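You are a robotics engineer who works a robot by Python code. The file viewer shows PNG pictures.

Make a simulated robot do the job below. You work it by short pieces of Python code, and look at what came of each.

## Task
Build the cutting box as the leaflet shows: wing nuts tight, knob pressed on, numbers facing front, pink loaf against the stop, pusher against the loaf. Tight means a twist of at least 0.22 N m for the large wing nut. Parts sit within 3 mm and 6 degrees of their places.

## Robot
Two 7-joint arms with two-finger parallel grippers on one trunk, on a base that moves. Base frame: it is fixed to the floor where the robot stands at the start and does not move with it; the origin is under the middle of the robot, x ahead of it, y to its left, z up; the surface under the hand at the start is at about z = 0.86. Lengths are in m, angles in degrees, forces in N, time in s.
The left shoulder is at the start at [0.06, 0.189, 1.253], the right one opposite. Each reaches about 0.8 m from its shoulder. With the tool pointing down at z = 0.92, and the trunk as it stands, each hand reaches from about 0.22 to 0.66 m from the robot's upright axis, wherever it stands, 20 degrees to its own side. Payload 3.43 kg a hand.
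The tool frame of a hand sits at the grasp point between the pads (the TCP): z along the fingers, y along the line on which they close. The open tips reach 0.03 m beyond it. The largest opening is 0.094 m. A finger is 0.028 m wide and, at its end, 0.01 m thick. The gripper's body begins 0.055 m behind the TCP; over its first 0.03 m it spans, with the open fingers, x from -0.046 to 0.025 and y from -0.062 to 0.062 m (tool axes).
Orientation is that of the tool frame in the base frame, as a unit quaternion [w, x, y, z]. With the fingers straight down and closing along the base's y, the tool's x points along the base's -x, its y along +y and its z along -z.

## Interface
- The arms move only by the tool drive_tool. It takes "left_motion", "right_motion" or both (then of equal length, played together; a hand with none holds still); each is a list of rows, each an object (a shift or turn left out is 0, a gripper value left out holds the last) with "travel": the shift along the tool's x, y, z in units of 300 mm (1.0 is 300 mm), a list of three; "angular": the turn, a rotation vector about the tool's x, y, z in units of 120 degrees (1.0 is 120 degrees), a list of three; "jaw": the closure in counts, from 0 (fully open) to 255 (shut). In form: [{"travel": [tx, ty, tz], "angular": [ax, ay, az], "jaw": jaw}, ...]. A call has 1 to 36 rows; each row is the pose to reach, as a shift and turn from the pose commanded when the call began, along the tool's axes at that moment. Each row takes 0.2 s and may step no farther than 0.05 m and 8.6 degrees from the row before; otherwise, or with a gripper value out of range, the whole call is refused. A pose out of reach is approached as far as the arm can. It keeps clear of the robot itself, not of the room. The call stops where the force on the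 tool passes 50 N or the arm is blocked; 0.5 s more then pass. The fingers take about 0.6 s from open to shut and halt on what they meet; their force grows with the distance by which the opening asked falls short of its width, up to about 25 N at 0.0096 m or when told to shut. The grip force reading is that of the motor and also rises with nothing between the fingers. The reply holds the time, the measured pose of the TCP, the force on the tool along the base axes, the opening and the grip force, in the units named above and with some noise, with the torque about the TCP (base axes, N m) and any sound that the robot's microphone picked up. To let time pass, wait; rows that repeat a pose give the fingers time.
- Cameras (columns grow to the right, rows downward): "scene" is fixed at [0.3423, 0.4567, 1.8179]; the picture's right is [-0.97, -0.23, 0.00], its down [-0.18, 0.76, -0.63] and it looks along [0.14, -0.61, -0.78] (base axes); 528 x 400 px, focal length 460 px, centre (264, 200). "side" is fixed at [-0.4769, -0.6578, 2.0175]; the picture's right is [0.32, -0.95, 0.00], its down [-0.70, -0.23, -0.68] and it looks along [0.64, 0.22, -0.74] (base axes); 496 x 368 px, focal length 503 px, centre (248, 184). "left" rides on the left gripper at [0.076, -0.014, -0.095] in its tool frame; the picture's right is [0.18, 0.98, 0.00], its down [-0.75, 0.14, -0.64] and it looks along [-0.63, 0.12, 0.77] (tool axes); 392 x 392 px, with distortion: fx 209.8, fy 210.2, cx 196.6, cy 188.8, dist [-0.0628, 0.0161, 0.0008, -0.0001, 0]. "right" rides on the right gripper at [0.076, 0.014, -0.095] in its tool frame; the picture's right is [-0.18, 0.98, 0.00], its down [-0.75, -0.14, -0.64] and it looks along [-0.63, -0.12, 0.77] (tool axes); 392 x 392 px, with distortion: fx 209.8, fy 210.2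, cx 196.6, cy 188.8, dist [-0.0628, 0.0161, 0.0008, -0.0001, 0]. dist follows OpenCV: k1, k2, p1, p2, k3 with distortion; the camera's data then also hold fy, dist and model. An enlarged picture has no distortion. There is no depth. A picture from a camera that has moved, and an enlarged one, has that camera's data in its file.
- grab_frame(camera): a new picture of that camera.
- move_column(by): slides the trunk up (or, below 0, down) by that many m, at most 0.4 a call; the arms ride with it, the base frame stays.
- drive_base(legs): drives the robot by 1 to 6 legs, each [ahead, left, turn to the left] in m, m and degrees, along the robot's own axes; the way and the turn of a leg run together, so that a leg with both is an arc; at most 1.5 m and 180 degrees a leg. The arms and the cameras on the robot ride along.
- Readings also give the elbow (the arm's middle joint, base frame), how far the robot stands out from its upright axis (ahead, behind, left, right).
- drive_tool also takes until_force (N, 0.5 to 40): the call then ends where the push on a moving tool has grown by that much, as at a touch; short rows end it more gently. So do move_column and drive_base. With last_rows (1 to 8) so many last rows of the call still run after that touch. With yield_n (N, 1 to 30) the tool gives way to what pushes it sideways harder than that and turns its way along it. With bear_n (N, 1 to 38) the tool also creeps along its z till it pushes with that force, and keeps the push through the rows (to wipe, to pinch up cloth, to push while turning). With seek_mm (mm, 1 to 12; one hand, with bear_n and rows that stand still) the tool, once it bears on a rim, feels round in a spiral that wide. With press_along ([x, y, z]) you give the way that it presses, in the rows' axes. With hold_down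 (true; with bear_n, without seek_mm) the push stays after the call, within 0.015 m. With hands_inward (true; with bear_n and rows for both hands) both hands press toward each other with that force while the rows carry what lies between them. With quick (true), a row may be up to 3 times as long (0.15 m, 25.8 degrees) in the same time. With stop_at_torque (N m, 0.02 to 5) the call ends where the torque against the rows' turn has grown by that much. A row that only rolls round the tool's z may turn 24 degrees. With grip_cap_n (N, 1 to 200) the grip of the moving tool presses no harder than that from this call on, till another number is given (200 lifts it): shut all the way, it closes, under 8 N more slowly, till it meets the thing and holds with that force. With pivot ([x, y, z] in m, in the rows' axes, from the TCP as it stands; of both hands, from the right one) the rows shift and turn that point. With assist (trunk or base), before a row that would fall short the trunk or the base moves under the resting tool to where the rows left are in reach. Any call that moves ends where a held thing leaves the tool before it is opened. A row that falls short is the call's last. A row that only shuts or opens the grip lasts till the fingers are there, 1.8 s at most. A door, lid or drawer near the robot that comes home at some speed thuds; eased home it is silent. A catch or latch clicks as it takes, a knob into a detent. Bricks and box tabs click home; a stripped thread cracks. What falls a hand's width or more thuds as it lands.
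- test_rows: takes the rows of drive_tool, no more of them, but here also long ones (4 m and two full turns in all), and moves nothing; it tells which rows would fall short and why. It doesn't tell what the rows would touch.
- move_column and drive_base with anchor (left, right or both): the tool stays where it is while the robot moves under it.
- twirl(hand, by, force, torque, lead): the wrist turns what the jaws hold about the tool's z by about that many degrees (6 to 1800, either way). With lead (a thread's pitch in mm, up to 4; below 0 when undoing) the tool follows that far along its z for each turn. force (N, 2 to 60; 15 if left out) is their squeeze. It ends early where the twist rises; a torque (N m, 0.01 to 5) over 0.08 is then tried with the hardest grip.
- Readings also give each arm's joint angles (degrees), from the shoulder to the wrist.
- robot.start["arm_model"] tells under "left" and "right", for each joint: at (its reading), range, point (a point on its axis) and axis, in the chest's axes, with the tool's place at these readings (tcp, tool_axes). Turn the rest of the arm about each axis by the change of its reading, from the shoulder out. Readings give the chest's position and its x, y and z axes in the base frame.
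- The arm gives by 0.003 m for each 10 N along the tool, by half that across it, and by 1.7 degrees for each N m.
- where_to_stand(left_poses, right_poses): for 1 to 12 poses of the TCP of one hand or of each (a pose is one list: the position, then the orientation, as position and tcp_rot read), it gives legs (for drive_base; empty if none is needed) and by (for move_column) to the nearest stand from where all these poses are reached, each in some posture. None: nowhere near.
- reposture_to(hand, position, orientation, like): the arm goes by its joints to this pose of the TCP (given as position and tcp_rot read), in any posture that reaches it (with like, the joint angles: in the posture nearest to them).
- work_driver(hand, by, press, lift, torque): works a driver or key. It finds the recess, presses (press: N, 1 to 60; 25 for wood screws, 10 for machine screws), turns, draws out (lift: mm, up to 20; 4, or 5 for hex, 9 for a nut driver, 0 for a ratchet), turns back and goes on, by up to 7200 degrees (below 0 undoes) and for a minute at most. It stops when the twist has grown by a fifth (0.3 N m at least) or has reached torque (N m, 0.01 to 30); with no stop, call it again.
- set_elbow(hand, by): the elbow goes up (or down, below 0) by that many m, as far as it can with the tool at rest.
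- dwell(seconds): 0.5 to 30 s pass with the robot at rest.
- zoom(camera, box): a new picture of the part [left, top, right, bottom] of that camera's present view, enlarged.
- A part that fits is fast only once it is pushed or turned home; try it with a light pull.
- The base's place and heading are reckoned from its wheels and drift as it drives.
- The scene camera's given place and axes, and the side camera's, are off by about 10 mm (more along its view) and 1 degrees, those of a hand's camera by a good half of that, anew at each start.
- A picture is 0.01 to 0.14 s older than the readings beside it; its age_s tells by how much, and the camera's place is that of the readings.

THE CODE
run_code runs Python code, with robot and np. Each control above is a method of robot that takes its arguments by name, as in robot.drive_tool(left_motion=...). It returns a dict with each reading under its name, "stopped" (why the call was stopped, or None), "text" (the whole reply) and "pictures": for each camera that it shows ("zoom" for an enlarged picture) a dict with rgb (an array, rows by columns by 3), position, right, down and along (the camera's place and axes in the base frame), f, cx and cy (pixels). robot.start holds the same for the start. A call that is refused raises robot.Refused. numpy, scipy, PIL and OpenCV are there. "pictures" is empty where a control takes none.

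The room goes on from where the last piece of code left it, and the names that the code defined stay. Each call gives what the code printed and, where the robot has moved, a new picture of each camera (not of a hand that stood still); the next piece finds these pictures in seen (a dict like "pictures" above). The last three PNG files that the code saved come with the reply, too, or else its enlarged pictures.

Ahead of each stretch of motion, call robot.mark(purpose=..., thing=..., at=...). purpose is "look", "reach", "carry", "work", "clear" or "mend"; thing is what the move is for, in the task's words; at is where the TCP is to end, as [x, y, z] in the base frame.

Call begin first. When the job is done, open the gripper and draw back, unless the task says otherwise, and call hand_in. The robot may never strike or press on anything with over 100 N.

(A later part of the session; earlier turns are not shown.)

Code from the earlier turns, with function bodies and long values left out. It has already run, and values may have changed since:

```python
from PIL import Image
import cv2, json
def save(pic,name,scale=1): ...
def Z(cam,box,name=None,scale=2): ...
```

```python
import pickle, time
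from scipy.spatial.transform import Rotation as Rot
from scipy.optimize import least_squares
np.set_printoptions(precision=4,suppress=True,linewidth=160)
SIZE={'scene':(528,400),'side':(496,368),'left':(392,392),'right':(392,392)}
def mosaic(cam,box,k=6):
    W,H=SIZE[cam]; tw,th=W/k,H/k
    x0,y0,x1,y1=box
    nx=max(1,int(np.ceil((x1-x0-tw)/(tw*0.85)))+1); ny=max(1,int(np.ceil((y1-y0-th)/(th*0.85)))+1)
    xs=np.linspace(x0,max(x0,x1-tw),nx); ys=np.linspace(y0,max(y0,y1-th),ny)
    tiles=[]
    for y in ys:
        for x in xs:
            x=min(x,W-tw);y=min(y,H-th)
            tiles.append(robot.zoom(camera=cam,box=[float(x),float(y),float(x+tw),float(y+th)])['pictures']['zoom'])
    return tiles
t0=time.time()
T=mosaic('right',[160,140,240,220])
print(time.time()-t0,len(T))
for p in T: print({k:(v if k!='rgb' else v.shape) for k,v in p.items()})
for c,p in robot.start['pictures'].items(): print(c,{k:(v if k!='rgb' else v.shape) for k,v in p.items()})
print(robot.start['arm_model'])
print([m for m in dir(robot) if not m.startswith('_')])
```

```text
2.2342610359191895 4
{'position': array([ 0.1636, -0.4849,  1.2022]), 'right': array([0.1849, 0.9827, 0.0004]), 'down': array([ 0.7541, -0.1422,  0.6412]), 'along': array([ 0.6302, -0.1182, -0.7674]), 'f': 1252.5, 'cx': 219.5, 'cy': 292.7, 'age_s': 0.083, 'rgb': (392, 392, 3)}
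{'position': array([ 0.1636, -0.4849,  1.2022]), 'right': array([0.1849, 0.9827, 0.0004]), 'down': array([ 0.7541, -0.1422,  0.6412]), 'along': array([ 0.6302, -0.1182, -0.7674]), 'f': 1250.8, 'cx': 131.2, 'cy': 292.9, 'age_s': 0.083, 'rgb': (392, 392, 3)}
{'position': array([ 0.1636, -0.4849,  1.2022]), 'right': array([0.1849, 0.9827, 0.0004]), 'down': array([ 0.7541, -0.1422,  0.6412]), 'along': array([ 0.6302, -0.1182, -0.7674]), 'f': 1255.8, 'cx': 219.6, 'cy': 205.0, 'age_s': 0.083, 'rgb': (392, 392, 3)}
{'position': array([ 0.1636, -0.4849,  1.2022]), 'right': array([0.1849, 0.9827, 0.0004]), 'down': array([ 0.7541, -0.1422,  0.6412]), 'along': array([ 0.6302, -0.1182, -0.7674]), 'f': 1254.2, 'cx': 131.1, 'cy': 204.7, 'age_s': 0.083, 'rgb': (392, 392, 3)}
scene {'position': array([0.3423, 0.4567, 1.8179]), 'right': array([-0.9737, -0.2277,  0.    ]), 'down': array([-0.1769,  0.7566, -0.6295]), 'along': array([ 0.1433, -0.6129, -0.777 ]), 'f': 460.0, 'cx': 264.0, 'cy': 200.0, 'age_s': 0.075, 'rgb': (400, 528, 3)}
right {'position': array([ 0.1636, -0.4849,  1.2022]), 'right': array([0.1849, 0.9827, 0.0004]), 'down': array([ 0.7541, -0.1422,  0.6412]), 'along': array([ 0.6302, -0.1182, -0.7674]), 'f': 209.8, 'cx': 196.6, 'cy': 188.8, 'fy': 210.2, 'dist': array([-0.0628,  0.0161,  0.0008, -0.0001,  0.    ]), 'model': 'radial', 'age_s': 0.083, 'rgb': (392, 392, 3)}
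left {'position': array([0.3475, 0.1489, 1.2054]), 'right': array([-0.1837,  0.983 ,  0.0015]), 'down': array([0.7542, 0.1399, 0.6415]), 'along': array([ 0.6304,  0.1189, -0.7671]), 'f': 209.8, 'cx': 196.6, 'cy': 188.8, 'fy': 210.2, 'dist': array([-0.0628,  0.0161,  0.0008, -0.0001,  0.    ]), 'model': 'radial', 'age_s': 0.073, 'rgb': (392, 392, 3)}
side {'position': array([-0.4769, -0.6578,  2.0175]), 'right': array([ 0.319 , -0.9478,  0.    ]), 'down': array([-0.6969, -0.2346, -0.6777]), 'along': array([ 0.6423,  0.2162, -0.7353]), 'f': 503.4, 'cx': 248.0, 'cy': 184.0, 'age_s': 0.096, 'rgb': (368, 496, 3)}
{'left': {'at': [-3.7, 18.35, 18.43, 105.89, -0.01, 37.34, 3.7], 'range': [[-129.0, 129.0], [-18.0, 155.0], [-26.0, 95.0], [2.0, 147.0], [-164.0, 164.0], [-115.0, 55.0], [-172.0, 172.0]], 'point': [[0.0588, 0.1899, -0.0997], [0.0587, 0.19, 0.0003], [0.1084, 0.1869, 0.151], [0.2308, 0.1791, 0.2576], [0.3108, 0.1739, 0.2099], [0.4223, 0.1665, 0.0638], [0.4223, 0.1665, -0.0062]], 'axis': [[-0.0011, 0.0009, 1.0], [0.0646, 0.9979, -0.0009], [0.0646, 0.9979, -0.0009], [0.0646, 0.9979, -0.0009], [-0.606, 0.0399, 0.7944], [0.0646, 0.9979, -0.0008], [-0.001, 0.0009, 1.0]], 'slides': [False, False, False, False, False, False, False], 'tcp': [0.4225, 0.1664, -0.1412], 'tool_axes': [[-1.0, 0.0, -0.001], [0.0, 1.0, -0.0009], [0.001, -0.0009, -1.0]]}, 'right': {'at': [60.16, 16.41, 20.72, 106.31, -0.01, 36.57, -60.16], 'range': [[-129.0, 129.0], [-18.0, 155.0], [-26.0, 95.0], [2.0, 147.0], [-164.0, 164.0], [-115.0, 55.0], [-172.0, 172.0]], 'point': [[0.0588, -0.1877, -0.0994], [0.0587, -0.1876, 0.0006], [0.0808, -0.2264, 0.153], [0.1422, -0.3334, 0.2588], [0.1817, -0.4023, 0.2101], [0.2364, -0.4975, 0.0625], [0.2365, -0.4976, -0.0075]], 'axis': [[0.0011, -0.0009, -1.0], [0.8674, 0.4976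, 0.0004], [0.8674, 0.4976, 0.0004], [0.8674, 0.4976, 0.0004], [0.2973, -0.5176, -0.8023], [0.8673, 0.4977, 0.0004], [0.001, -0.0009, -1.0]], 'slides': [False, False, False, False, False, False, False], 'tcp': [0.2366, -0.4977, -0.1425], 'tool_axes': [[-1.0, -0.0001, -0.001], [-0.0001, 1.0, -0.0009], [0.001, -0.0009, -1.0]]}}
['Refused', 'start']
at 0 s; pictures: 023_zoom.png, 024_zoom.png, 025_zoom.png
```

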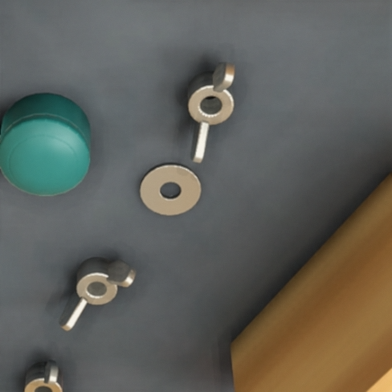

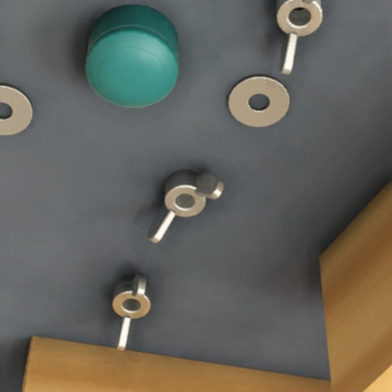

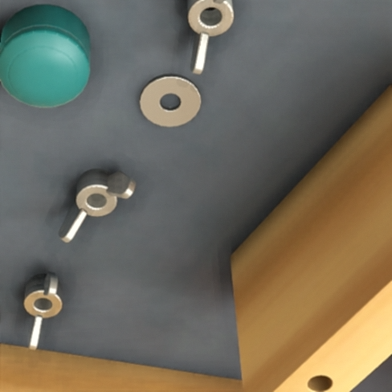

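```python
from PIL import ImageDraw, ImageFont
import os
LAST=robot.start
def Rq(q): return Rot.from_quat([q[1],q[2],q[3],q[0]]).as_matrix()
def stitch(tiles,f=None):
    if f is None: f=float(np.round(np.max([t['f'] for t in tiles])))
    ext=np.array([[(-t['cx'])/t['f'],(-t['cy'])/t['f'],(t['rgb'].shape[1]-t['cx'])/t['f'],(t['rgb'].shape[0]-t['cy'])/t['f']] for t in tiles])*f
    x0,y0=np.floor(ext[:,:2].min(0)); x1,y1=np.ceil(ext[:,2:].max(0))
    W,H=int(x1-x0),int(y1-y0); cx,cy=-x0,-y0
    acc=np.zeros((H,W,3),np.float32); ws=np.zeros((H,W),np.float32)
    for t in tiles:
        s=f/t['f']; h,w=t['rgb'].shape[:2]
        M=np.array([[s,0,cx-s*t['cx']+0.5*s-0.5],[0,s,cy-s*t['cy']+0.5*s-0.5]])
        wy=np.minimum(np.arange(h)+0.5,h-np.arange(h)-0.5); wx=np.minimum(np.arange(w)+.5,w-np.arange(w)-.5)
        wt=(np.minimum(np.minimum.outer(wy,wx),30)**2).astype(np.float32)
        a=cv2.warpAffine(t['rgb'].astype(np.float32),M,(W,H),flags=cv2.INTER_CUBIC,borderMode=cv2.BORDER_REPLICATE); b=cv2.warpAffine(wt,M,(W,H),flags=cv2.INTER_LINEAR)
        acc+=a*b[...,None]; ws+=b
    rgb=np.clip(acc/np.maximum(ws,1e-6)[...,None],0,255).astype(np.uint8)
    t=tiles[0]
    return dict(rgb=rgb,f=f,cx=cx,cy=cy,position=np.array(t['position']),right=np.array(t['right']),down=np.array(t['down']),along=np.array(t['along']))
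V={}
def shot(name,cam,box=None,k=6):
    if box is None: box=[0,0,392,270] if cam in('left','right') else [0,0,*SIZE[cam]]
    m=stitch(mosaic(cam,box,k)); m['cam']=cam; m['name']=name
    if cam in('left','right'):
        m['tcp']=np.array(LAST[cam+'_position']); m['q']=np.array(LAST[cam+'_tcp_rot']); m['w']=LAST[cam+'_grip_width']
    m['odo']=LAST['robot x, y, heading']
    V[name]=m; return m
try: FONT=ImageFont.load_default(size=13)
except: FONT=ImageFont.load_default()
def view(m,box=None,name='a.png',size=1000,pts=None,lines=None,grid=True,gain=1.0):
    if isinstance(m,str): m=V[m]
    H,W=m['rgb'].shape[:2]
    if box is None: box=[0,0,W,H]
    x0,y0,x1,y1=[int(round(b)) for b in box]
    s=size/max(x1-x0,y1-y0)
    if s>1: s=float(int(s)) if s>=2 else s
    src=m['rgb'] if gain==1 else np.clip(m['rgb'].astype(np.float32)*gain,0,255).astype(np.uint8)
    im=Image.fromarray(src).crop((x0,y0,x1,y1)).resize((int(round((x1-x0)*s)),int(round((y1-y0)*s))),Image.LANCZOS)
    d=ImageDraw.Draw(im)
    if grid:
        st=[v for v in(5,10,20,50,100,200,500) if v*s>=60][0]
        for x in range(int(np.ceil(x0/st))*st,x1,st):
            d.line([((x-x0)*s,0),((x-x0)*s,8)],fill=(255,255,0)); d.text(((x-x0)*s+2,6),str(x),fill=(255,255,0),font=FONT)
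        for y in range(int(np.ceil(y0/st))*st,y1,st):
            d.line([(0,(y-y0)*s),(8,(y-y0)*s)],fill=(255,255,0)); d.text((10,(y-y0)*s-6),str(y),fill=(255,255,0),font=FONT)
    for L in (lines or []):
        d.line([((p[0]-x0)*s,(p[1]-y0)*s) for p in L],fill=(0,255,0),width=1)
    if pts is not None:
        it=pts.items() if isinstance(pts,dict) else [('',p) for p in pts]
        for k,p in it:
            x,y=(p[0]-x0)*s,(p[1]-y0)*s
            d.line([(x-5,y),(x+5,y)],fill=(0,255,255)); d.line([(x,y-5),(x,y+5)],fill=(0,255,255))
            if k: d.text((x+6,y+3),str(k),fill=(0,255,255),font=FONT)
    im.save(name); print(name,'origin',x0,y0,'scale',round(s,4))
shot('sc0','scene',[40,60,450,390]); shot('sd0','side',[130,90,430,350]); shot('r0','right',[0,0,392,262]); shot('l0','left',[0,100,230,250])
for k,m in V.items(): print(k,m['rgb'].shape,m['f'],m['cx'],m['cy'])
view('sc0',None,'a.png',1400); view('sd0',None,'b.png',1400); view('r0',None,'c.png',1400)
```

```text
sc0 (1980, 2462, 3) 2760.0 1345.0 840.0
sd0 (1562, 1802, 3) 3022.0 709.0 565.0
r0 (1672, 2497, 3) 1252.0 1252.0 1203.0
l0 (962, 1441, 3) 1252.0 1238.0 569.0
a.png origin 0 0 scale 0.5686
b.png origin 0 0 scale 0.7769
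c.png origin 0 0 scale 0.5607
at 0 s; pictures: a.png, b.png, c.png
```

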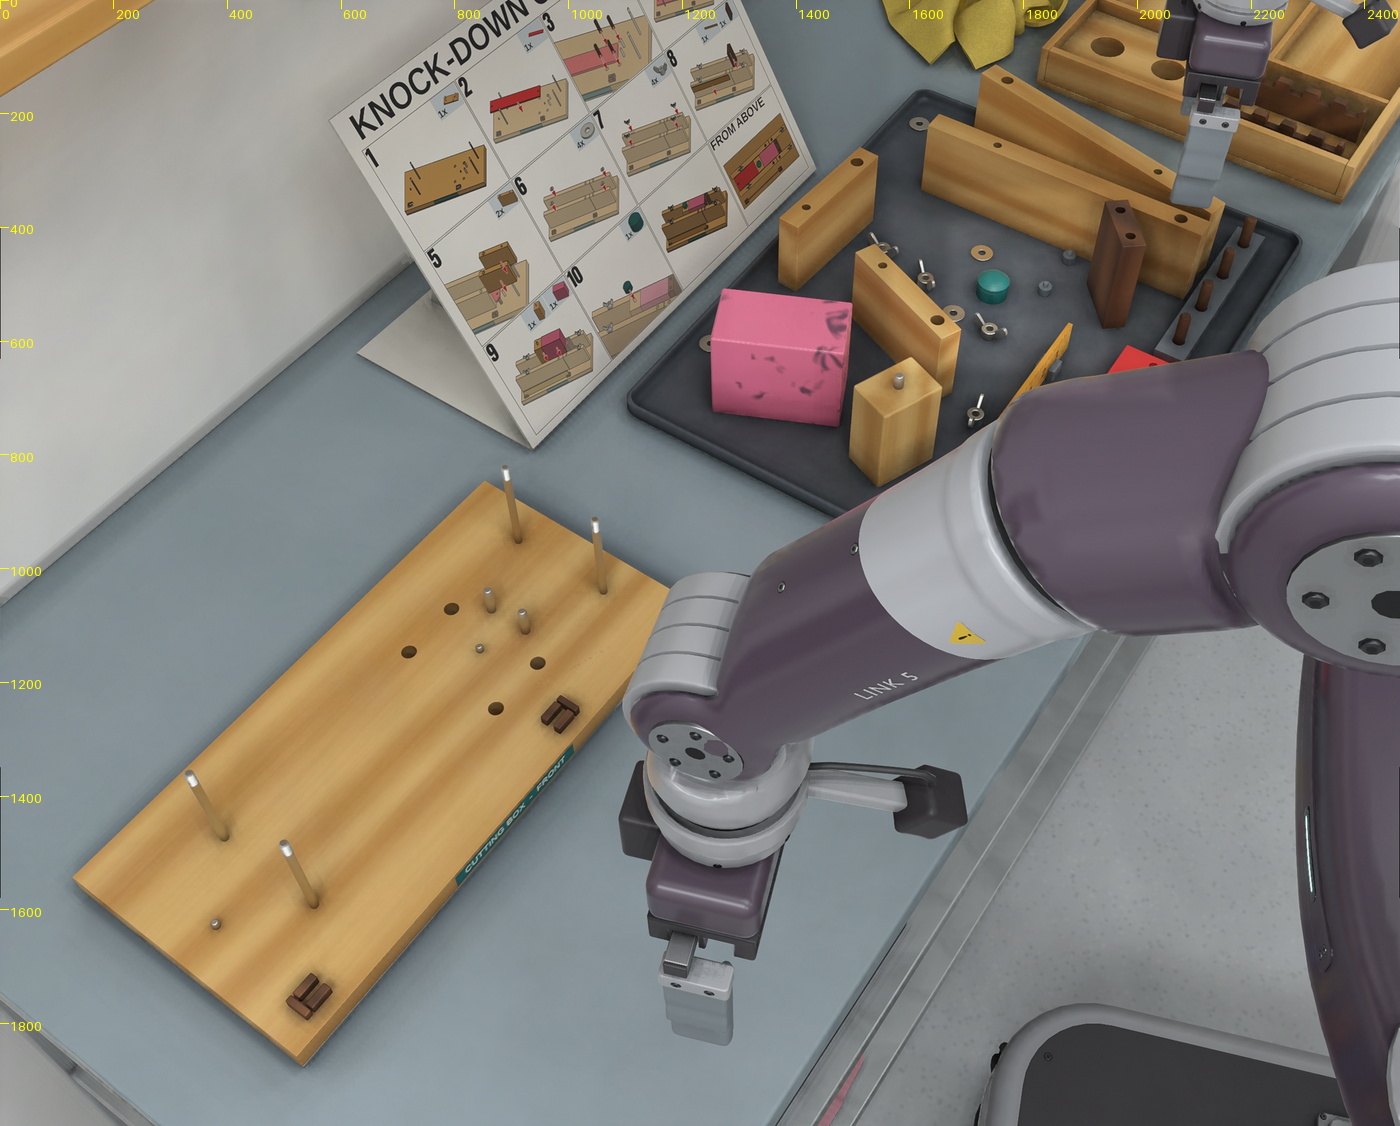

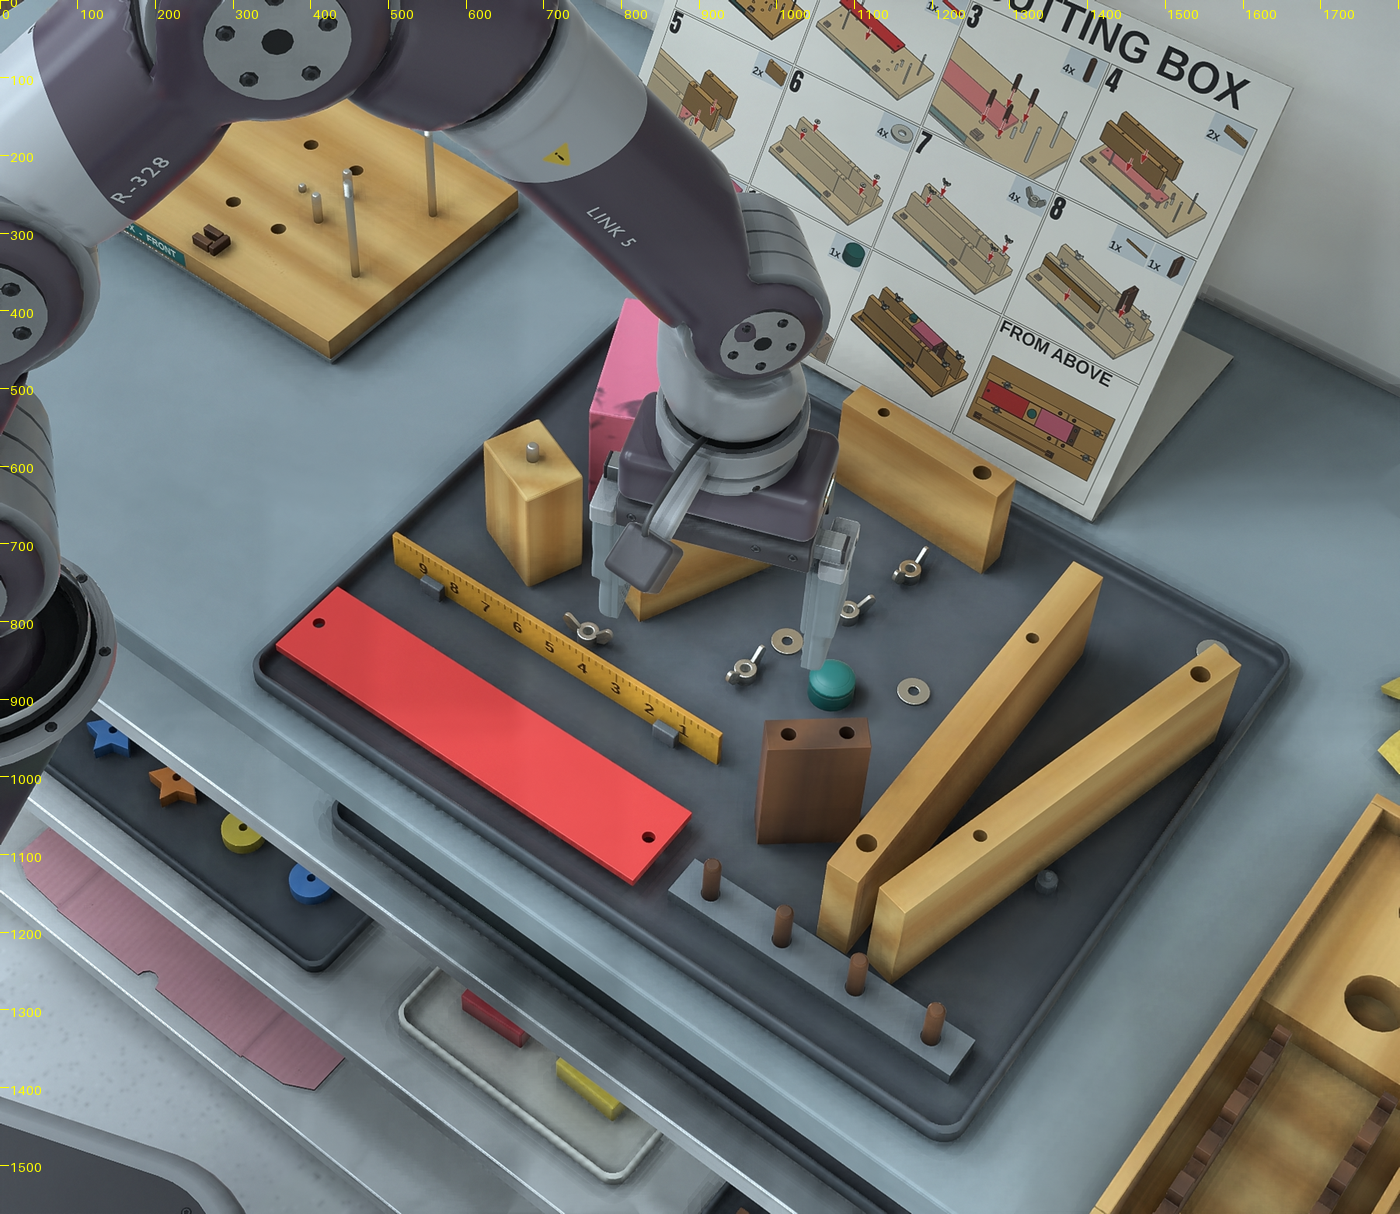

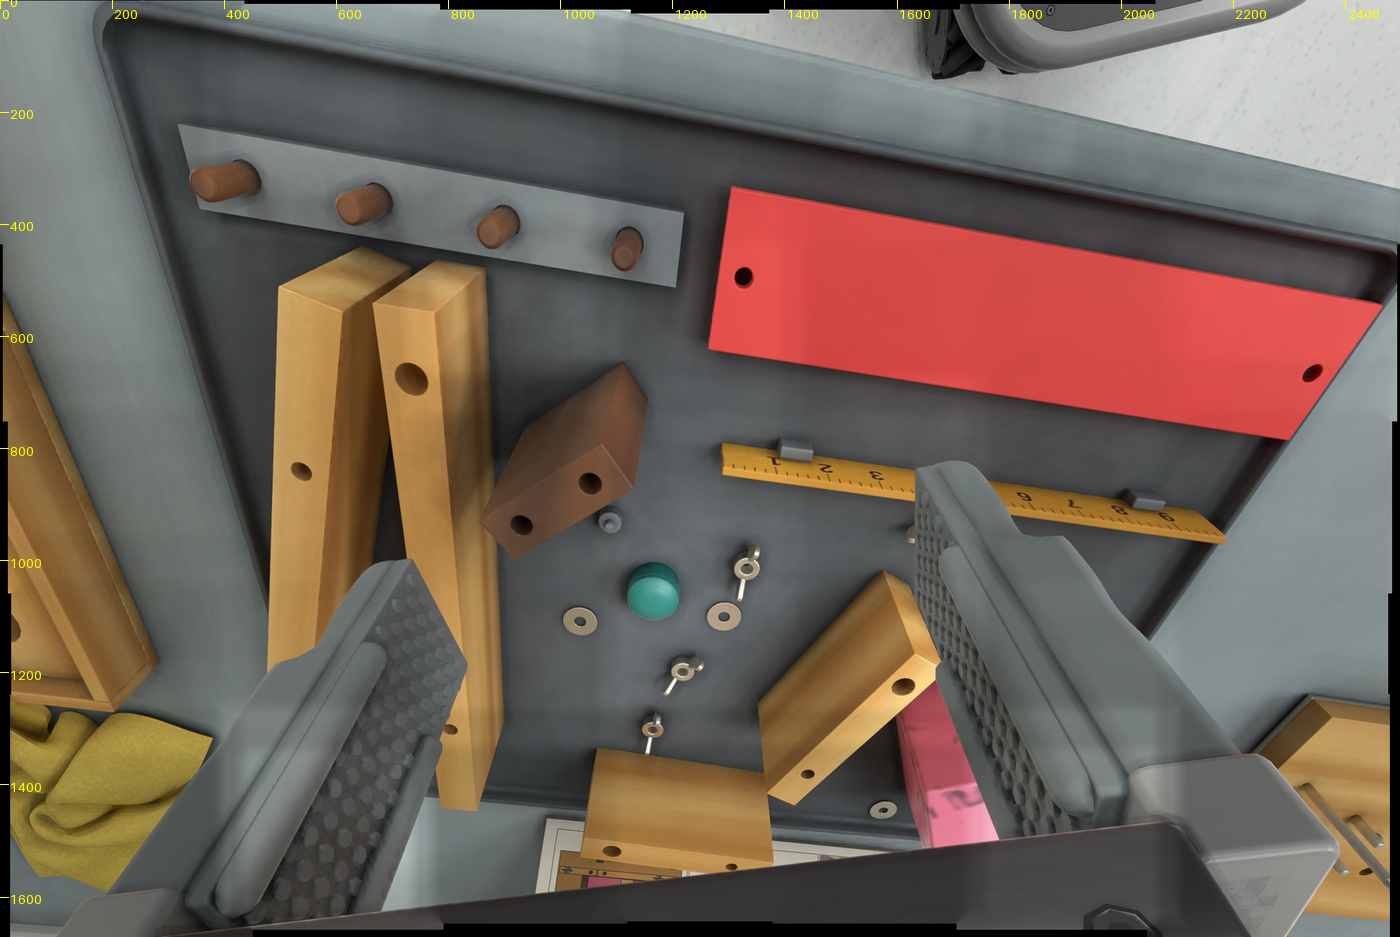

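```python
from scipy.ndimage import map_coordinates, gaussian_filter, gaussian_filter1d
def samp(img,xy):
    return np.stack([map_coordinates(img[...,c],[xy[...,1]-0.5,xy[...,0]-0.5],order=1,mode='nearest',output=np.float32) for c in range(3)],-1)
def fit_ell(m,c,r,mode='dark',lo=0.55,hi=1.5,n=72,ang=None):
    """edge of a round feature near c with radius about r; gives centre, axes, angle"""
    if isinstance(m,str): m=V[m]
    img=m['rgb']; c=np.array(c,float)
    th=np.linspace(0,2*np.pi,n,endpoint=False) if ang is None else np.radians(np.linspace(ang[0],ang[1],n))
    e=None
    for it in range(4):
        if e is None: rad=np.full(n,float(r)); l,h=lo,hi
        else:
            a,b,ph=e[2:]; t=th-ph; rad=a*b/np.sqrt((b*np.cos(t))**2+(a*np.sin(t))**2); l,h=(0.75,1.25) if it<2 else (0.85,1.15)
        u=np.linspace(l,h,80); R=rad[:,None]*u[None]
        xy=c+np.stack([R*np.cos(th)[:,None],R*np.sin(th)[:,None]],-1)
        S=samp(img,xy); sig=max(1.0,0.8/(np.mean(rad)*(u[1]-u[0])))
        G=gaussian_filter1d(S,sig,axis=1,order=1,mode='nearest')
        g=G.sum(-1) if mode=='dark' else (-G.sum(-1) if mode=='bright' else np.linalg.norm(G,axis=-1))
        k=g.argmax(1); P=xy[np.arange(n),k]
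        def res(p):
            d=P-p[:2]; x=d@[np.cos(p[4]),np.sin(p[4])]; y=d@[-np.sin(p[4]),np.cos(p[4])]
            rr=np.sqrt((x/p[2])**2+(y/p[3])**2); return (rr-1)*np.hypot(x,y)/np.maximum(rr,1e-6)
        p0=e if e is not None else [*c,r*1.05,r*.95,0.1]
        s=least_squares(res,p0,loss='cauchy',f_scale=0.7); e=s.x; e[2:4]=np.abs(e[2:4]); c=e[:2].copy()
    return e,np.median(np.abs(res(e)))
def ellpts(e):
    t=np.linspace(0,2*np.pi,60); x=e[2]*np.cos(t); y=e[3]*np.sin(t)
    return np.stack([e[0]+x*np.cos(e[4])-y*np.sin(e[4]),e[1]+x*np.sin(e[4])+y*np.cos(e[4])],-1)
def sheet(items,name='a.png',cell=170,cols=7):
    """items: (view,label,centre,halfsize,[polylines])"""
    rows=int(np.ceil(len(items)/cols)); im=Image.new('RGB',(cell*min(cols,len(items)),cell*rows))
    for i,(v,lab,c,h,L) in enumerate(items):
        m=V[v] if isinstance(v,str) else v; s=cell/(2*h)
        M=np.array([[s,0,cell/2-s*c[0]+0.5*s-0.5],[0,s,cell/2-s*c[1]+0.5*s-0.5]])
        t=Image.fromarray(cv2.warpAffine(m['rgb'],M,(cell,cell),flags=cv2.INTER_CUBIC)); d=ImageDraw.Draw(t)
        for l in L: d.line([((p[0]-c[0])*s+cell/2-.5,(p[1]-c[1])*s+cell/2-.5) for p in l],fill=(0,255,0))
        d.line([(cell/2-3,cell/2),(cell/2+3,cell/2)],fill=(0,255,255)); d.line([(cell/2,cell/2-3),(cell/2,cell/2+3)],fill=(0,255,255))
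        d.text((2,2),lab,fill=(255,255,0),font=FONT); im.paste(t,((i%cols)*cell,(i//cols)*cell))
    im.save(name)
OBS={}; ELL={}
def feats(v,scale,D,name='a.png',org=(0,0),cell=170,cols=7):
    items=[]
    for k,t in D.items():
        c=np.array(t[:2])/scale+org; r=t[2]/scale; mode=t[3] if len(t)>3 else 'dark'
        if mode=='pt': OBS[(v,k)]=c; items.append((v,k,c,r*2,[])); continue
        e,q=fit_ell(v,c,r,mode,ang=t[4] if len(t)>4 else None); OBS[(v,k)]=e[:2].copy(); ELL[(v,k)]=e
        items.append((v,f'{k} {q:.2f}',e[:2],max(e[2:4])*1.8,[ellpts(e)]))
    sheet(items,name,cell,cols)
feats('sc0',.5686,dict(hLB=(409,652,7),hSB=(451,608,7),hSF=(537,663,7),hLF=(496,708,7),L1b=(1181,218,6),L1s=(997,145,4),L2b=(1007,80,6),L2s=(1159,171,4),sta=(1120,210,4),stb=(1130,236,4),S1b=(857,162,6),S1s=(806,207,4),S2s=(882,265,4),S2b=(937,320,6),W1=(982,253,9,'bright'),W3=(919,123,8,'bright'),N1=(990,328,3.5),N2=(925,278,3.5),N4=(975,413,3.5)),'a.png')
feats('sd0',.7769,dict(hLB=(311,145,6.5),hLF=(233,202,6.5),hSF=(278,229,6.5),L1b=(866,843,9),L1s=(1032,638,6),L2b=(1200,674,9),L2s=(980,835,6),stb=(788,734,7),sta=(846,733,7),S1s=(883,412,6),S1b=(982,472,8),liL=(319,623,5.5),liR=(648,837,6),W1=(913,690,15,'bright'),W2=(787,641,14,'bright'),N1=(745,668,5),N2=(850,609,5),N3=(910,568,5),N4=(589,630,5)),'b.png')
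feats('r0',.5607,dict(L1b=(411,379,16),L1s=(450,729,6),L2s=(301,471,10),sta=(521,525,11),stb=(590,483,11),S1b=(612,851,7),S1s=(731,867,5),S2b=(903,686,10),S2s=(808,774,6),liR=(743,277,10),liL=(1312,372,9),W1=(580,621,15,'bright'),W2=(723,616,15,'bright'),W4=(883,810,11,'bright'),N1=(747,568,6),N2=(682,672,5),N3=(653,729,4.5)),'c.png')
```

```text
at 0 s; pictures: a.png, b.png, c.png
```

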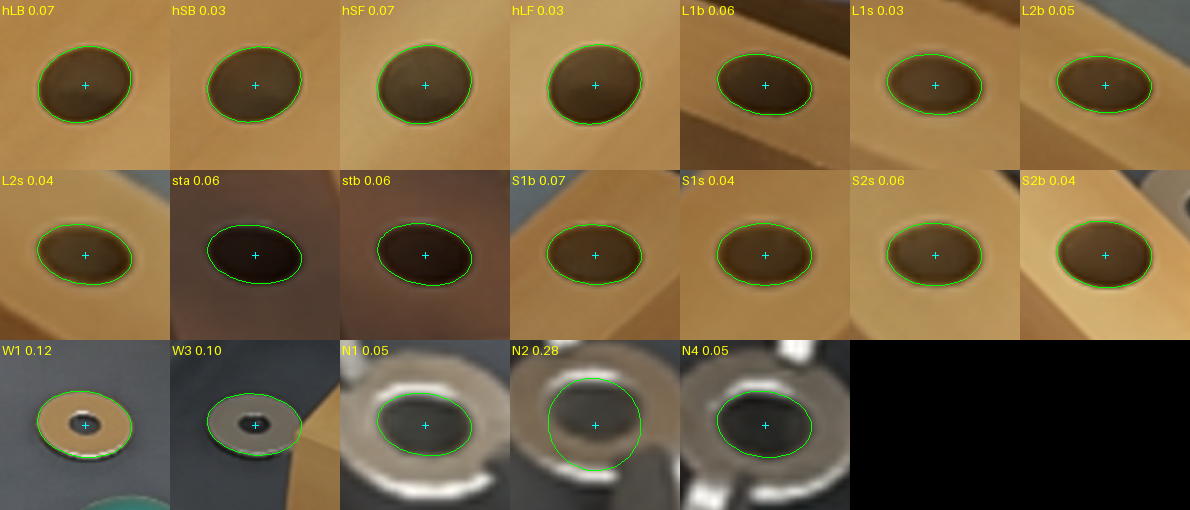

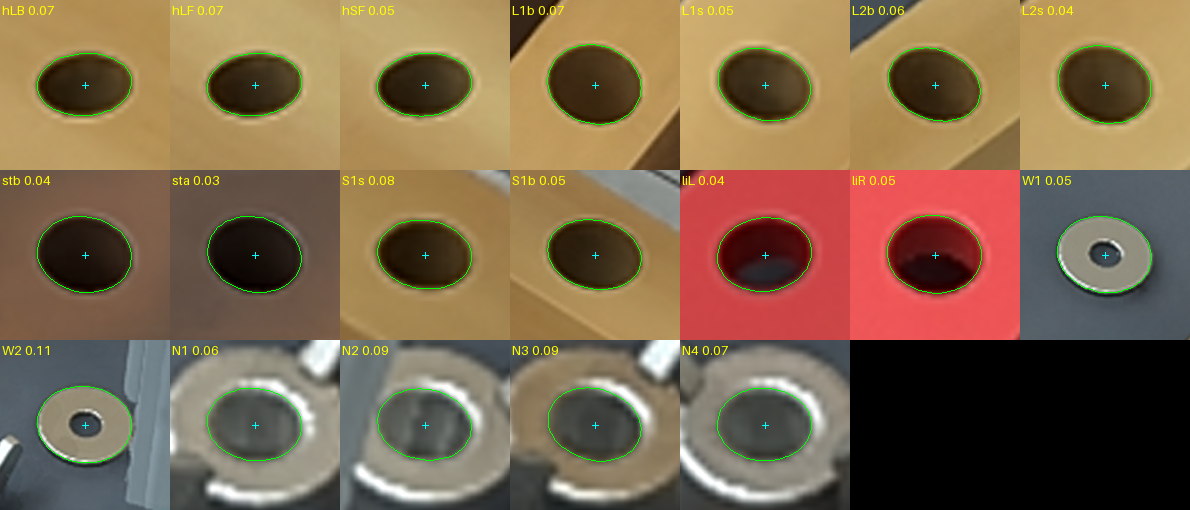

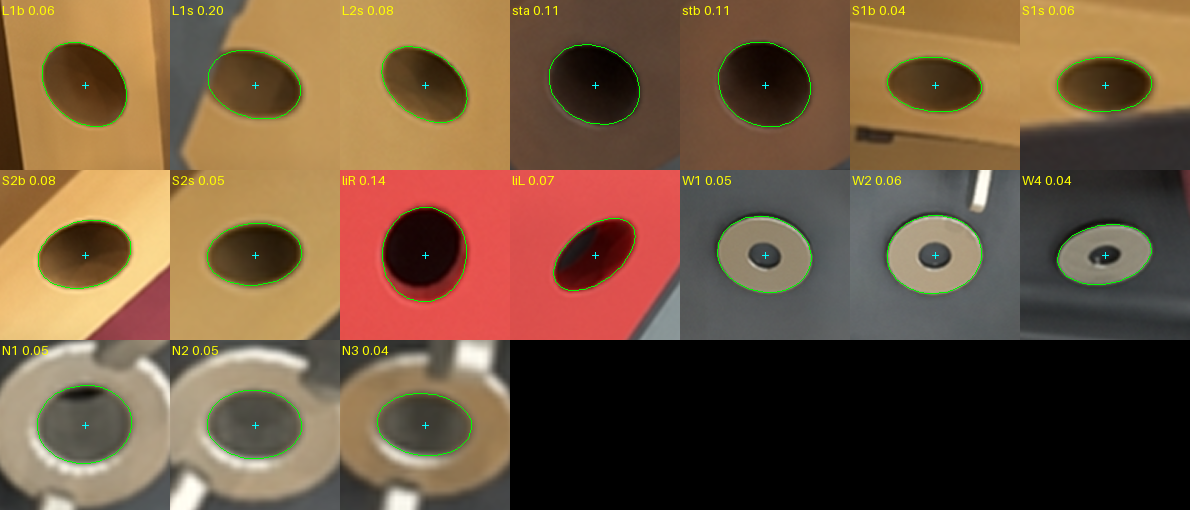

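```python
view('l0',None,'a.png',1400); view('sc0',[100,780,1250,1900],'b.png',1400); view('sd0',[150,100,700,480],'c.png',1400)
```

```text
a.png origin 0 0 scale 0.9715
b.png origin 100 780 scale 1.2174
c.png origin 150 100 scale 2.0
at 0 s; pictures: a.png, b.png, c.png
```

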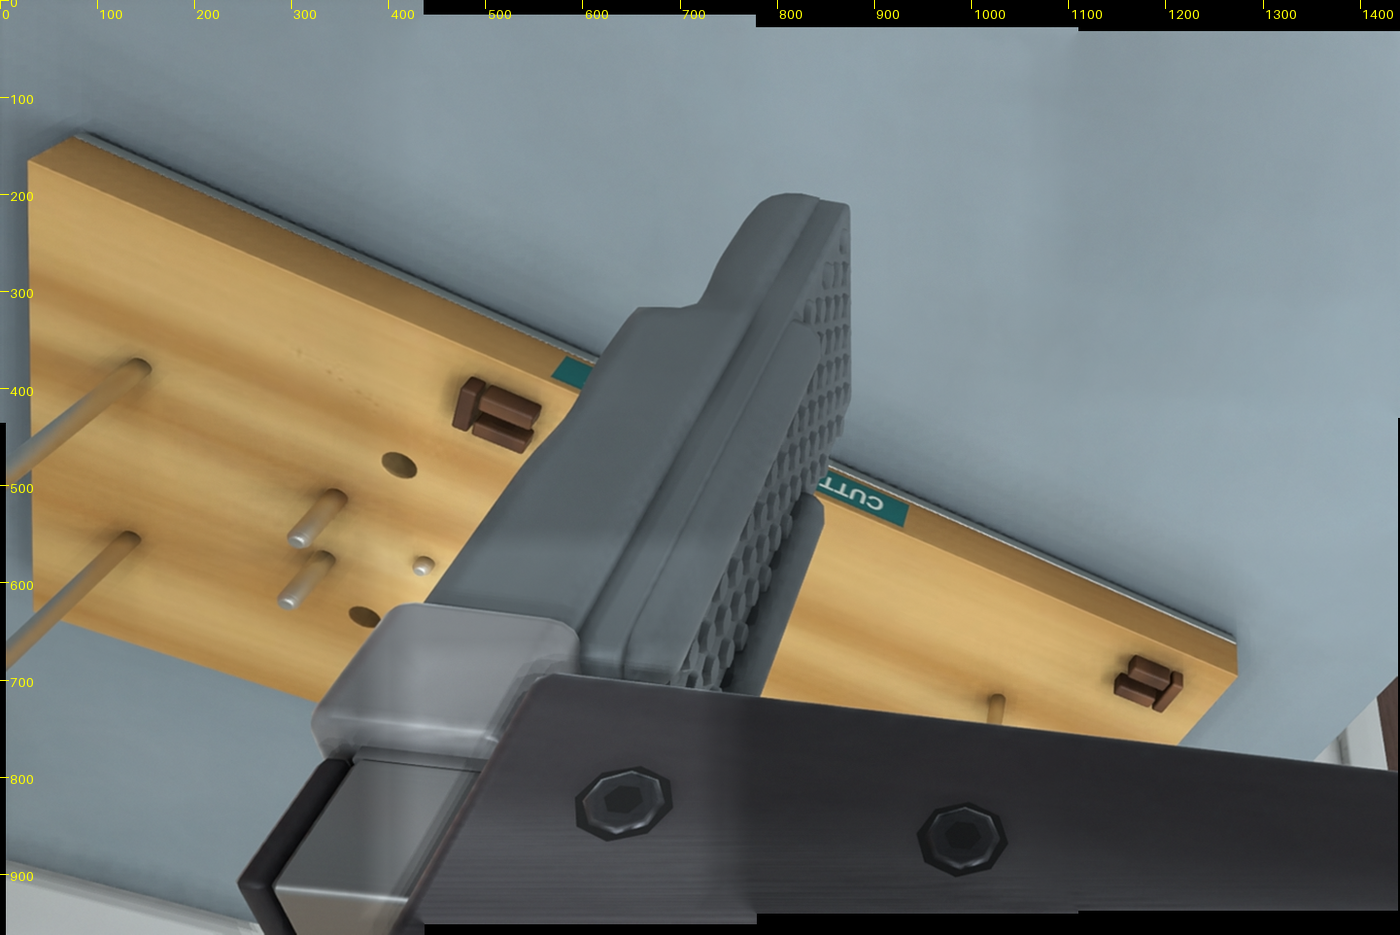

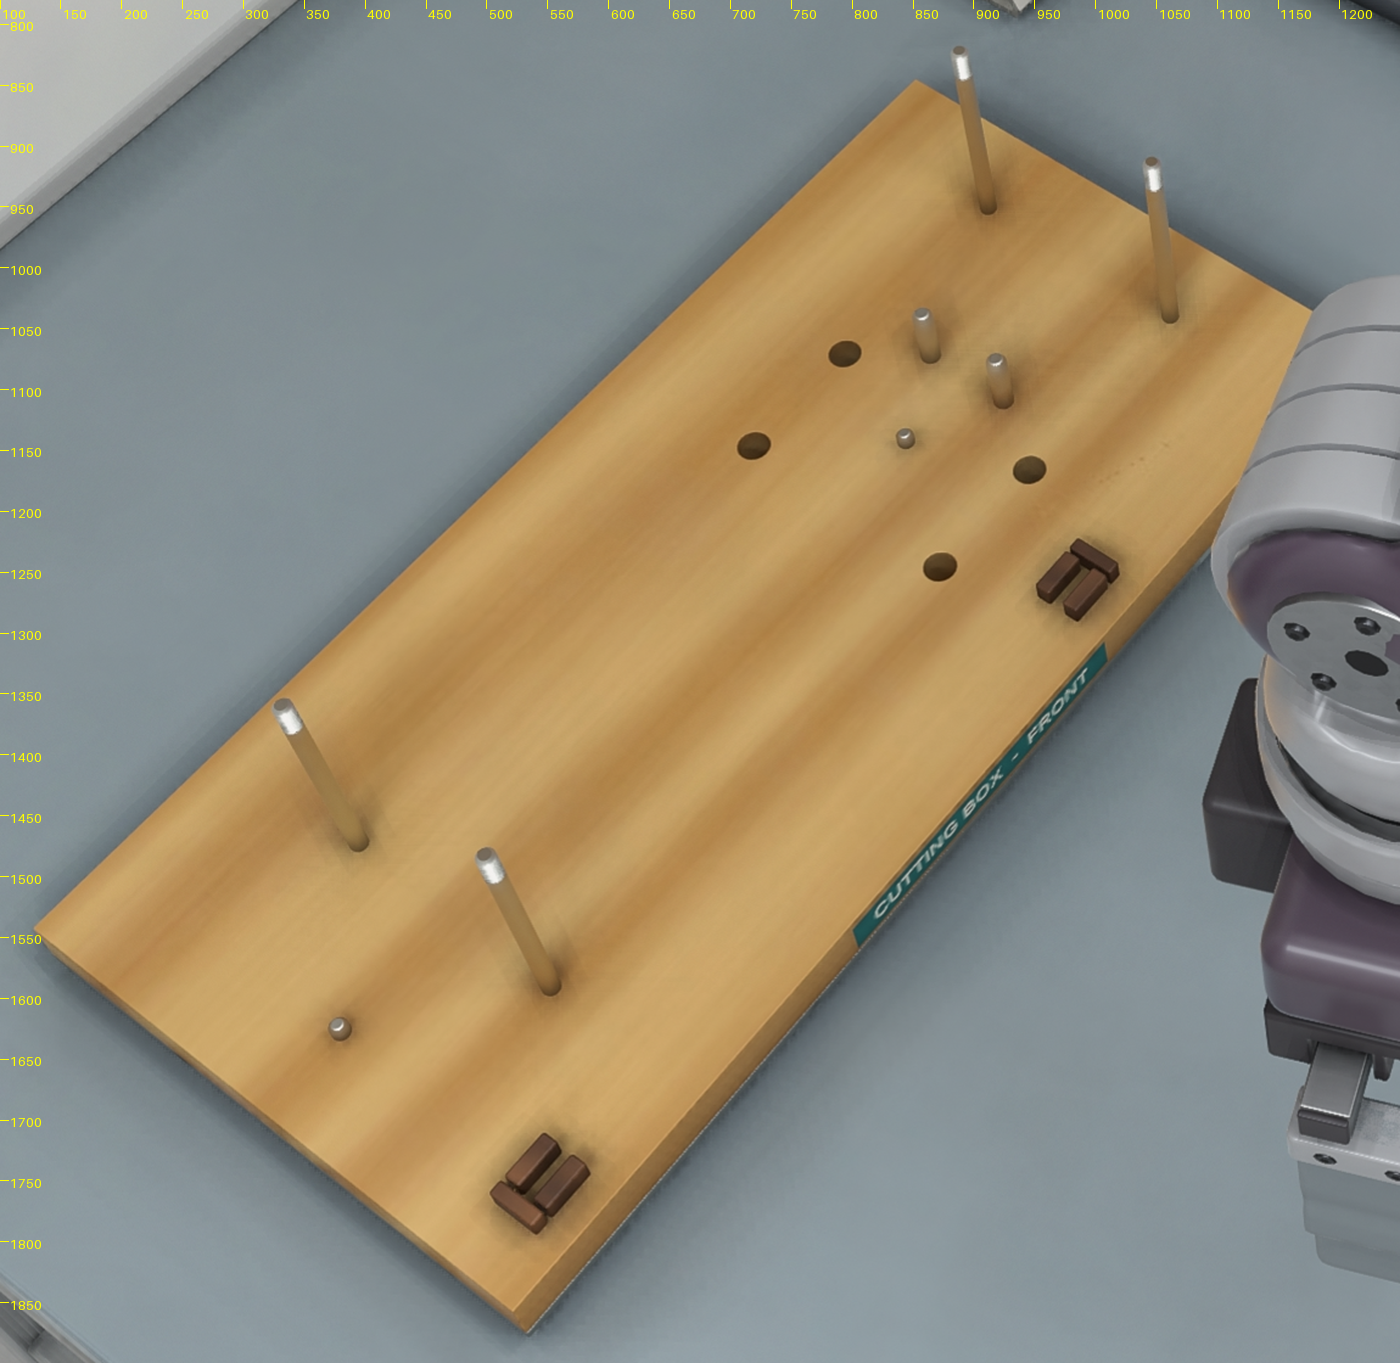

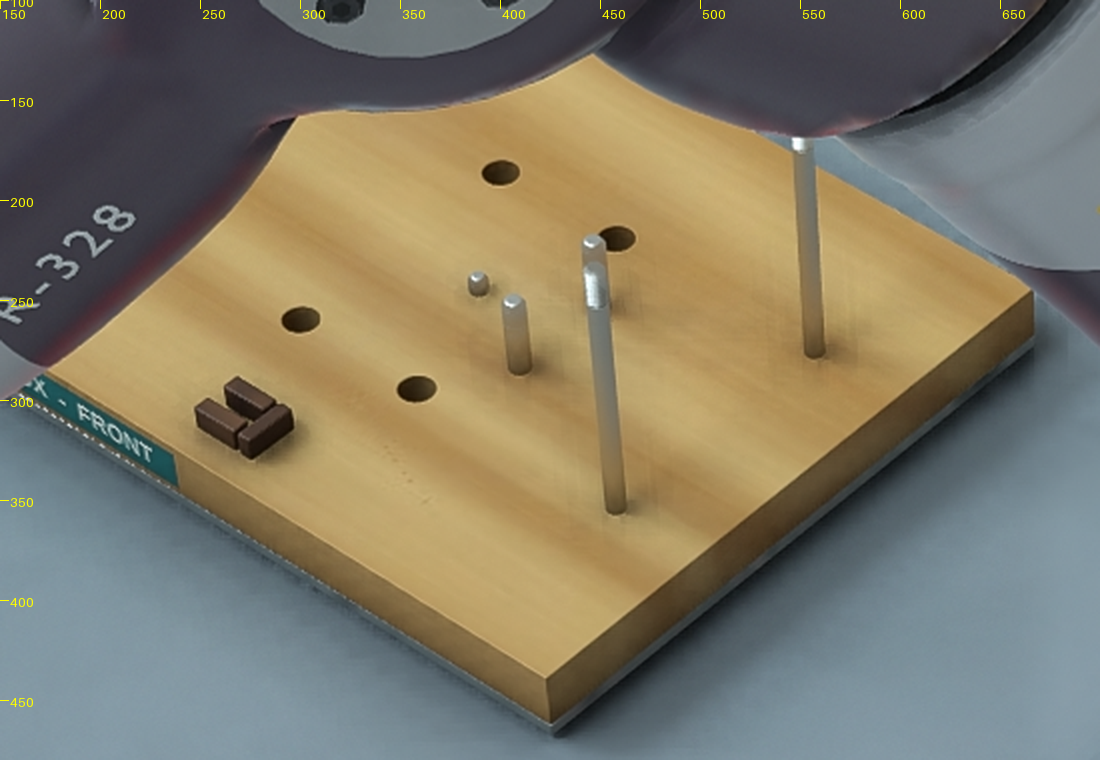

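```python
for i in range(3):
    for cam in('left','right'):
        g=robot.grab_frame(camera=cam); p=g['pictures'][cam]
        if i==0: print(g.keys(),g['text'])
        print(cam,p['position'],p['along'],p['right'],p['age_s'])
for cam in ('left','right'):
    p=robot.start['pictures'][cam]; R=Rq(robot.start[cam+'_tcp_rot']); t=np.array(robot.start[cam+'_position'])
    print(R.T@(p['position']-t),R.T@p['right'],R.T@p['down'],R.T@p['along'])
print(repr(robot.start['right_position']),repr(robot.start['right_tcp_rot']))
Image.new('RGB',(8,8)).save('a.png')
```

```text
dict_keys(['stopped', 'text', 'taken', 'pictures']) taken
left [0.3475 0.1489 1.2054] [ 0.6304  0.1189 -0.7671] [-0.1837  0.983   0.0015] 0.073
dict_keys(['stopped', 'text', 'taken', 'pictures']) taken
right [ 0.1636 -0.4849  1.2022] [ 0.6302 -0.1182 -0.7674] [0.1849 0.9827 0.0004] 0.083
left [0.3475 0.1489 1.2054] [ 0.6304  0.1189 -0.7671] [-0.1837  0.983   0.0015] 0.073
right [ 0.1636 -0.4849  1.2022] [ 0.6302 -0.1182 -0.7674] [0.1849 0.9827 0.0004] 0.083
left [0.3475 0.1489 1.2054] [ 0.6304  0.1189 -0.7671] [-0.1837  0.983   0.0015] 0.073
right [ 0.1636 -0.4849  1.2022] [ 0.6302 -0.1182 -0.7674] [0.1849 0.9827 0.0004] 0.083
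[ 0.0775 -0.0156 -0.0956] [ 0.1837  0.983  -0.0011] [-0.7529  0.1399 -0.643 ] [-0.6319  0.1189  0.7658]
[ 0.0752  0.0153 -0.0937] [-0.1869  0.9823 -0.0008] [-0.7525 -0.1437 -0.6427] [-0.6315 -0.1195  0.7661]
[0.2386, -0.5, 1.1083] [-0.001, -0.001, 1.0, 0.0]
at 0 s; pictures: a.png
```

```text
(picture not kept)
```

```python
feats('l0',.9715,dict(hSF=(399,465,15),FR=(28,160,10,'pt'),FL=(1237.5,676,10,'pt')),'a.png')
feats('sc0',1.2174,dict(BR=(916,80,10,'pt'),BL=(34,928,10,'pt'),FL=(512,1311,10,'pt'),pinR=(905,435,10,'pt'),pinL=(338,1024,10,'pt'),spF=(996,359,10,'pt'),spB=(922,314,10,'pt'),tSB=(959,50,10,'pt'),tSF=(1151,161,10,'pt'),tLB=(283,705,10,'pt'),tLF=(485,855,10,'pt')),'b.png',org=(100,780))
feats('sd0',2,dict(FR=(547,677,16,'pt'),BR=(1033,290,16,'pt'),pinR=(478,276,16,'pt'),spF=(514,299,16,'pt'),spB=(593,240,16,'pt'),tSF=(595,267,16,'pt')),'c.png',org=(150,100))
feats('l0',.9715,dict(pinR=(422,569,10,'pt'),spF=(297,541,10,'pt'),spB=(287,602,10,'pt')),'a.png')
del OBS[('sc0','N2')]
CAL={c:np.zeros(6) for c in SIZE}   # shift (camera axes), rotvec (camera axes)
def nomR(m):
    U,_,Vt=np.linalg.svd(np.stack([m['right'],m['down'],m['along']],1)); return U@Vt
def campose(m,cal=None):
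    if isinstance(m,str): m=V[m]
    c=CAL[m['cam']] if cal is None else cal; R=nomR(m)
    P,Rr=m['position']+R@c[:3], R@Rot.from_rotvec(c[3:]).as_matrix()
    if 'dv' in m: P=P+m['dv'][:3]; Rr=Rot.from_rotvec(m['dv'][3:]).as_matrix()@Rr
    return P,Rr
def proj(m,X,cal=None):
    if isinstance(m,str): m=V[m]
    P,R=campose(m,cal); x=(np.asarray(X)-P)@R
    return x[...,:2]/x[...,2:]*m['f']+[m['cx'],m['cy']]
def ray(m,uv):
    if isinstance(m,str): m=V[m]
    P,R=campose(m); uv=np.asarray(uv,float); d=np.concatenate([(uv-[m['cx'],m['cy']])/m['f'],np.ones(uv.shape[:-1]+(1,))],-1)@R.T
    return P,d/np.linalg.norm(d,axis=-1,keepdims=True)
def onz(m,uv,z):
    P,d=ray(m,uv); return P+d*((z-P[2])/d[...,2:])
def tri(obs):
    A=np.zeros((3,3)); b=np.zeros(3)
    for v,uv in obs:
        P,d=ray(v,uv); M=np.eye(3)-np.outer(d,d); A+=M; b+=M@P
    X=np.linalg.solve(A,b); return X
def names():
    from collections import Counter
    c=Counter(k for v,k in OBS); return [k for k in c if c[k]>=2]
PT={k:tri([(v,uv) for (v,kk),uv in OBS.items() if kk==k]) for k in names()}
GROUPS=[['hLB','hLF','hSF','FR','FL','BR'],['L1b','L1s','L2b','L2s','S1b','S1s','S2b','S2s'],['liL','liR'],['sta','stb'],['W1','W2'],['N1','N2','N3','N4']]
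def BA0():
    K=names(); cams=list(SIZE)
    x0=np.concatenate([CAL[c] for c in cams]+[PT[k] for k in K])
    def res(x):
        cal={c:x[6*i:6*i+6] for i,c in enumerate(cams)}; X={k:x[24+3*i:27+3*i] for i,k in enumerate(K)}
        r=[]
        for (v,k),uv in OBS.items():
            if k in X: r+=list((proj(v,X[k],cal[V[v]['cam']])-uv)/(0.4 if (v,k) in ELL else 1.2))
        for c in cams:
            s=1 if c in('scene','side') else .55
            r+=list(cal[c][:3]/(np.array([.006,.006,.010])*s))+list(cal[c][3:]/(np.radians(.6)*s))
        for g in GROUPS:
            z=np.array([X[k][2] for k in g]); r+=list((z-z.mean())/0.0001)
        return np.array(r)
    s=least_squares(res,x0,x_scale=0.001,loss='soft_l1',f_scale=2); x=s.x
    for i,c in enumerate(cams): CAL[c]=x[6*i:6*i+6]; print(c,CAL[c][:3]*1000,np.degrees(CAL[c][3:]))
    for i,k in enumerate(K): PT[k]=x[24+3*i:27+3*i]
    print('cost',s.cost)
BA0()
for k in PT: print(k,PT[k],[ (v,np.round(np.linalg.norm(proj(v,PT[k])-uv),1)) for (v,kk),uv in OBS.items() if kk==k])
```

```text
scene [  1.3666   4.5932 -15.4817] [ 0.177   0.0393 -0.7423]
side [ 3.8754  0.8578 -0.3613] [-0.4147 -0.2566  0.0121]
left [-2.8722  1.5081 -8.1649] [-0.2179 -0.3351  0.227 ]
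right [ 2.2767 -1.7367  7.7252] [-0.1998  0.1531  0.21  ]
cost 10.641675983477061
hLB [ 0.7201 -0.0643  0.8817] [('sc0', np.float64(0.0)), ('sd0', np.float64(0.1))]
hSF [ 0.6284 -0.0775  0.8817] [('sc0', np.float64(0.2)), ('sd0', np.float64(0.1)), ('l0', np.float64(0.3))]
hLF [ 0.6444 -0.0355  0.8817] [('sc0', np.float64(0.0)), ('sd0', np.float64(0.1))]
L1b [ 0.2272 -0.5978  0.9379] [('sc0', np.float64(0.2)), ('sd0', np.float64(0.1)), ('r0', np.float64(0.1))]
L1s [ 0.3925 -0.6556  0.9379] [('sc0', np.float64(0.2)), ('sd0', np.float64(0.2)), ('r0', np.float64(0.2))]
L2b [ 0.3972 -0.751   0.9379] [('sc0', np.float64(0.1)), ('sd0', np.float64(0.0))]
L2s [ 0.2513 -0.6545  0.9379] [('sc0', np.float64(0.0)), ('sd0', np.float64(0.1)), ('r0', np.float64(0.0))]
sta [ 0.2796 -0.572   0.9579] [('sc0', np.float64(0.0)), ('sd0', np.float64(0.1)), ('r0', np.float64(0.0))]
stb [ 0.2684 -0.5421  0.9579] [('sc0', np.float64(0.0)), ('sd0', np.float64(0.1)), ('r0', np.float64(0.0))]
S1b [ 0.5084 -0.6022  0.9379] [('sc0', np.float64(0.1)), ('sd0', np.float64(0.1)), ('r0', np.float64(0.0))]
S1s [ 0.5384 -0.5335  0.9379] [('sc0', np.float64(0.1)), ('sd0', np.float64(0.1)), ('r0', np.float64(0.1))]
S2s [ 0.4616 -0.479   0.9379] [('sc0', np.float64(0.1)), ('r0', np.float64(0.1))]
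S2b [ 0.4071 -0.4275  0.9379] [('sc0', np.float64(0.1)), ('r0', np.float64(0.0))]
W1 [ 0.3884 -0.595   0.8649] [('sc0', np.float64(0.1)), ('sd0', np.float64(0.2)), ('r0', np.float64(0.2))]
N1 [ 0.3674 -0.4951  0.872 ] [('sc0', np.float64(0.1)), ('sd0', np.float64(0.1)), ('r0', np.float64(0.1))]
N4 [ 0.364  -0.3961  0.872 ] [('sc0', np.float64(0.0)), ('sd0', np.float64(0.0))]
liL [ 0.311  -0.2404  0.8807] [('sd0', np.float64(0.1)), ('r0', np.float64(0.0))]
liR [ 0.229  -0.4764  0.8807] [('sd0', np.float64(0.1)), ('r0', np.float64(0.0))]
W2 [ 0.4008 -0.5128  0.8649] [('sd0', np.float64(0.1)), ('r0', np.float64(0.1))]
N2 [ 0.4312 -0.5433  0.872 ] [('sd0', np.float64(0.1)), ('r0', np.float64(0.0))]
N3 [ 0.4752 -0.5722  0.872 ] [('sd0', np.float64(0.1)), ('r0', np.float64(0.1))]
FR [ 0.5355 -0.1545  0.8817] [('l0', np.float64(0.4)), ('sd0', np.float64(1.1))]
FL [0.6781 0.219  0.8817] [('l0', np.float64(0.5)), ('sc0', np.float64(0.3))]
BR [ 0.722  -0.2252  0.8817] [('sc0', np.float64(0.5)), ('sd0', np.float64(1.0))]
pinR [ 0.6715 -0.0778  0.8863] [('sc0', np.float64(0.4)), ('sd0', np.float64(1.1)), ('l0', np.float64(0.6))]
spF [ 0.6456 -0.1013  0.9066] [('sc0', np.float64(0.4)), ('sd0', np.float64(0.8)), ('l0', np.float64(0.4))]
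spB [ 0.6754 -0.1127  0.9064] [('sc0', np.float64(0.2)), ('sd0', np.float64(0.7)), ('l0', np.float64(0.6))]
tSF [ 0.6018 -0.1479  0.9688] [('sc0', np.float64(0.3)), ('sd0', np.float64(0.4))]
at 0 s; pictures: b.png, c.png, a.png
```

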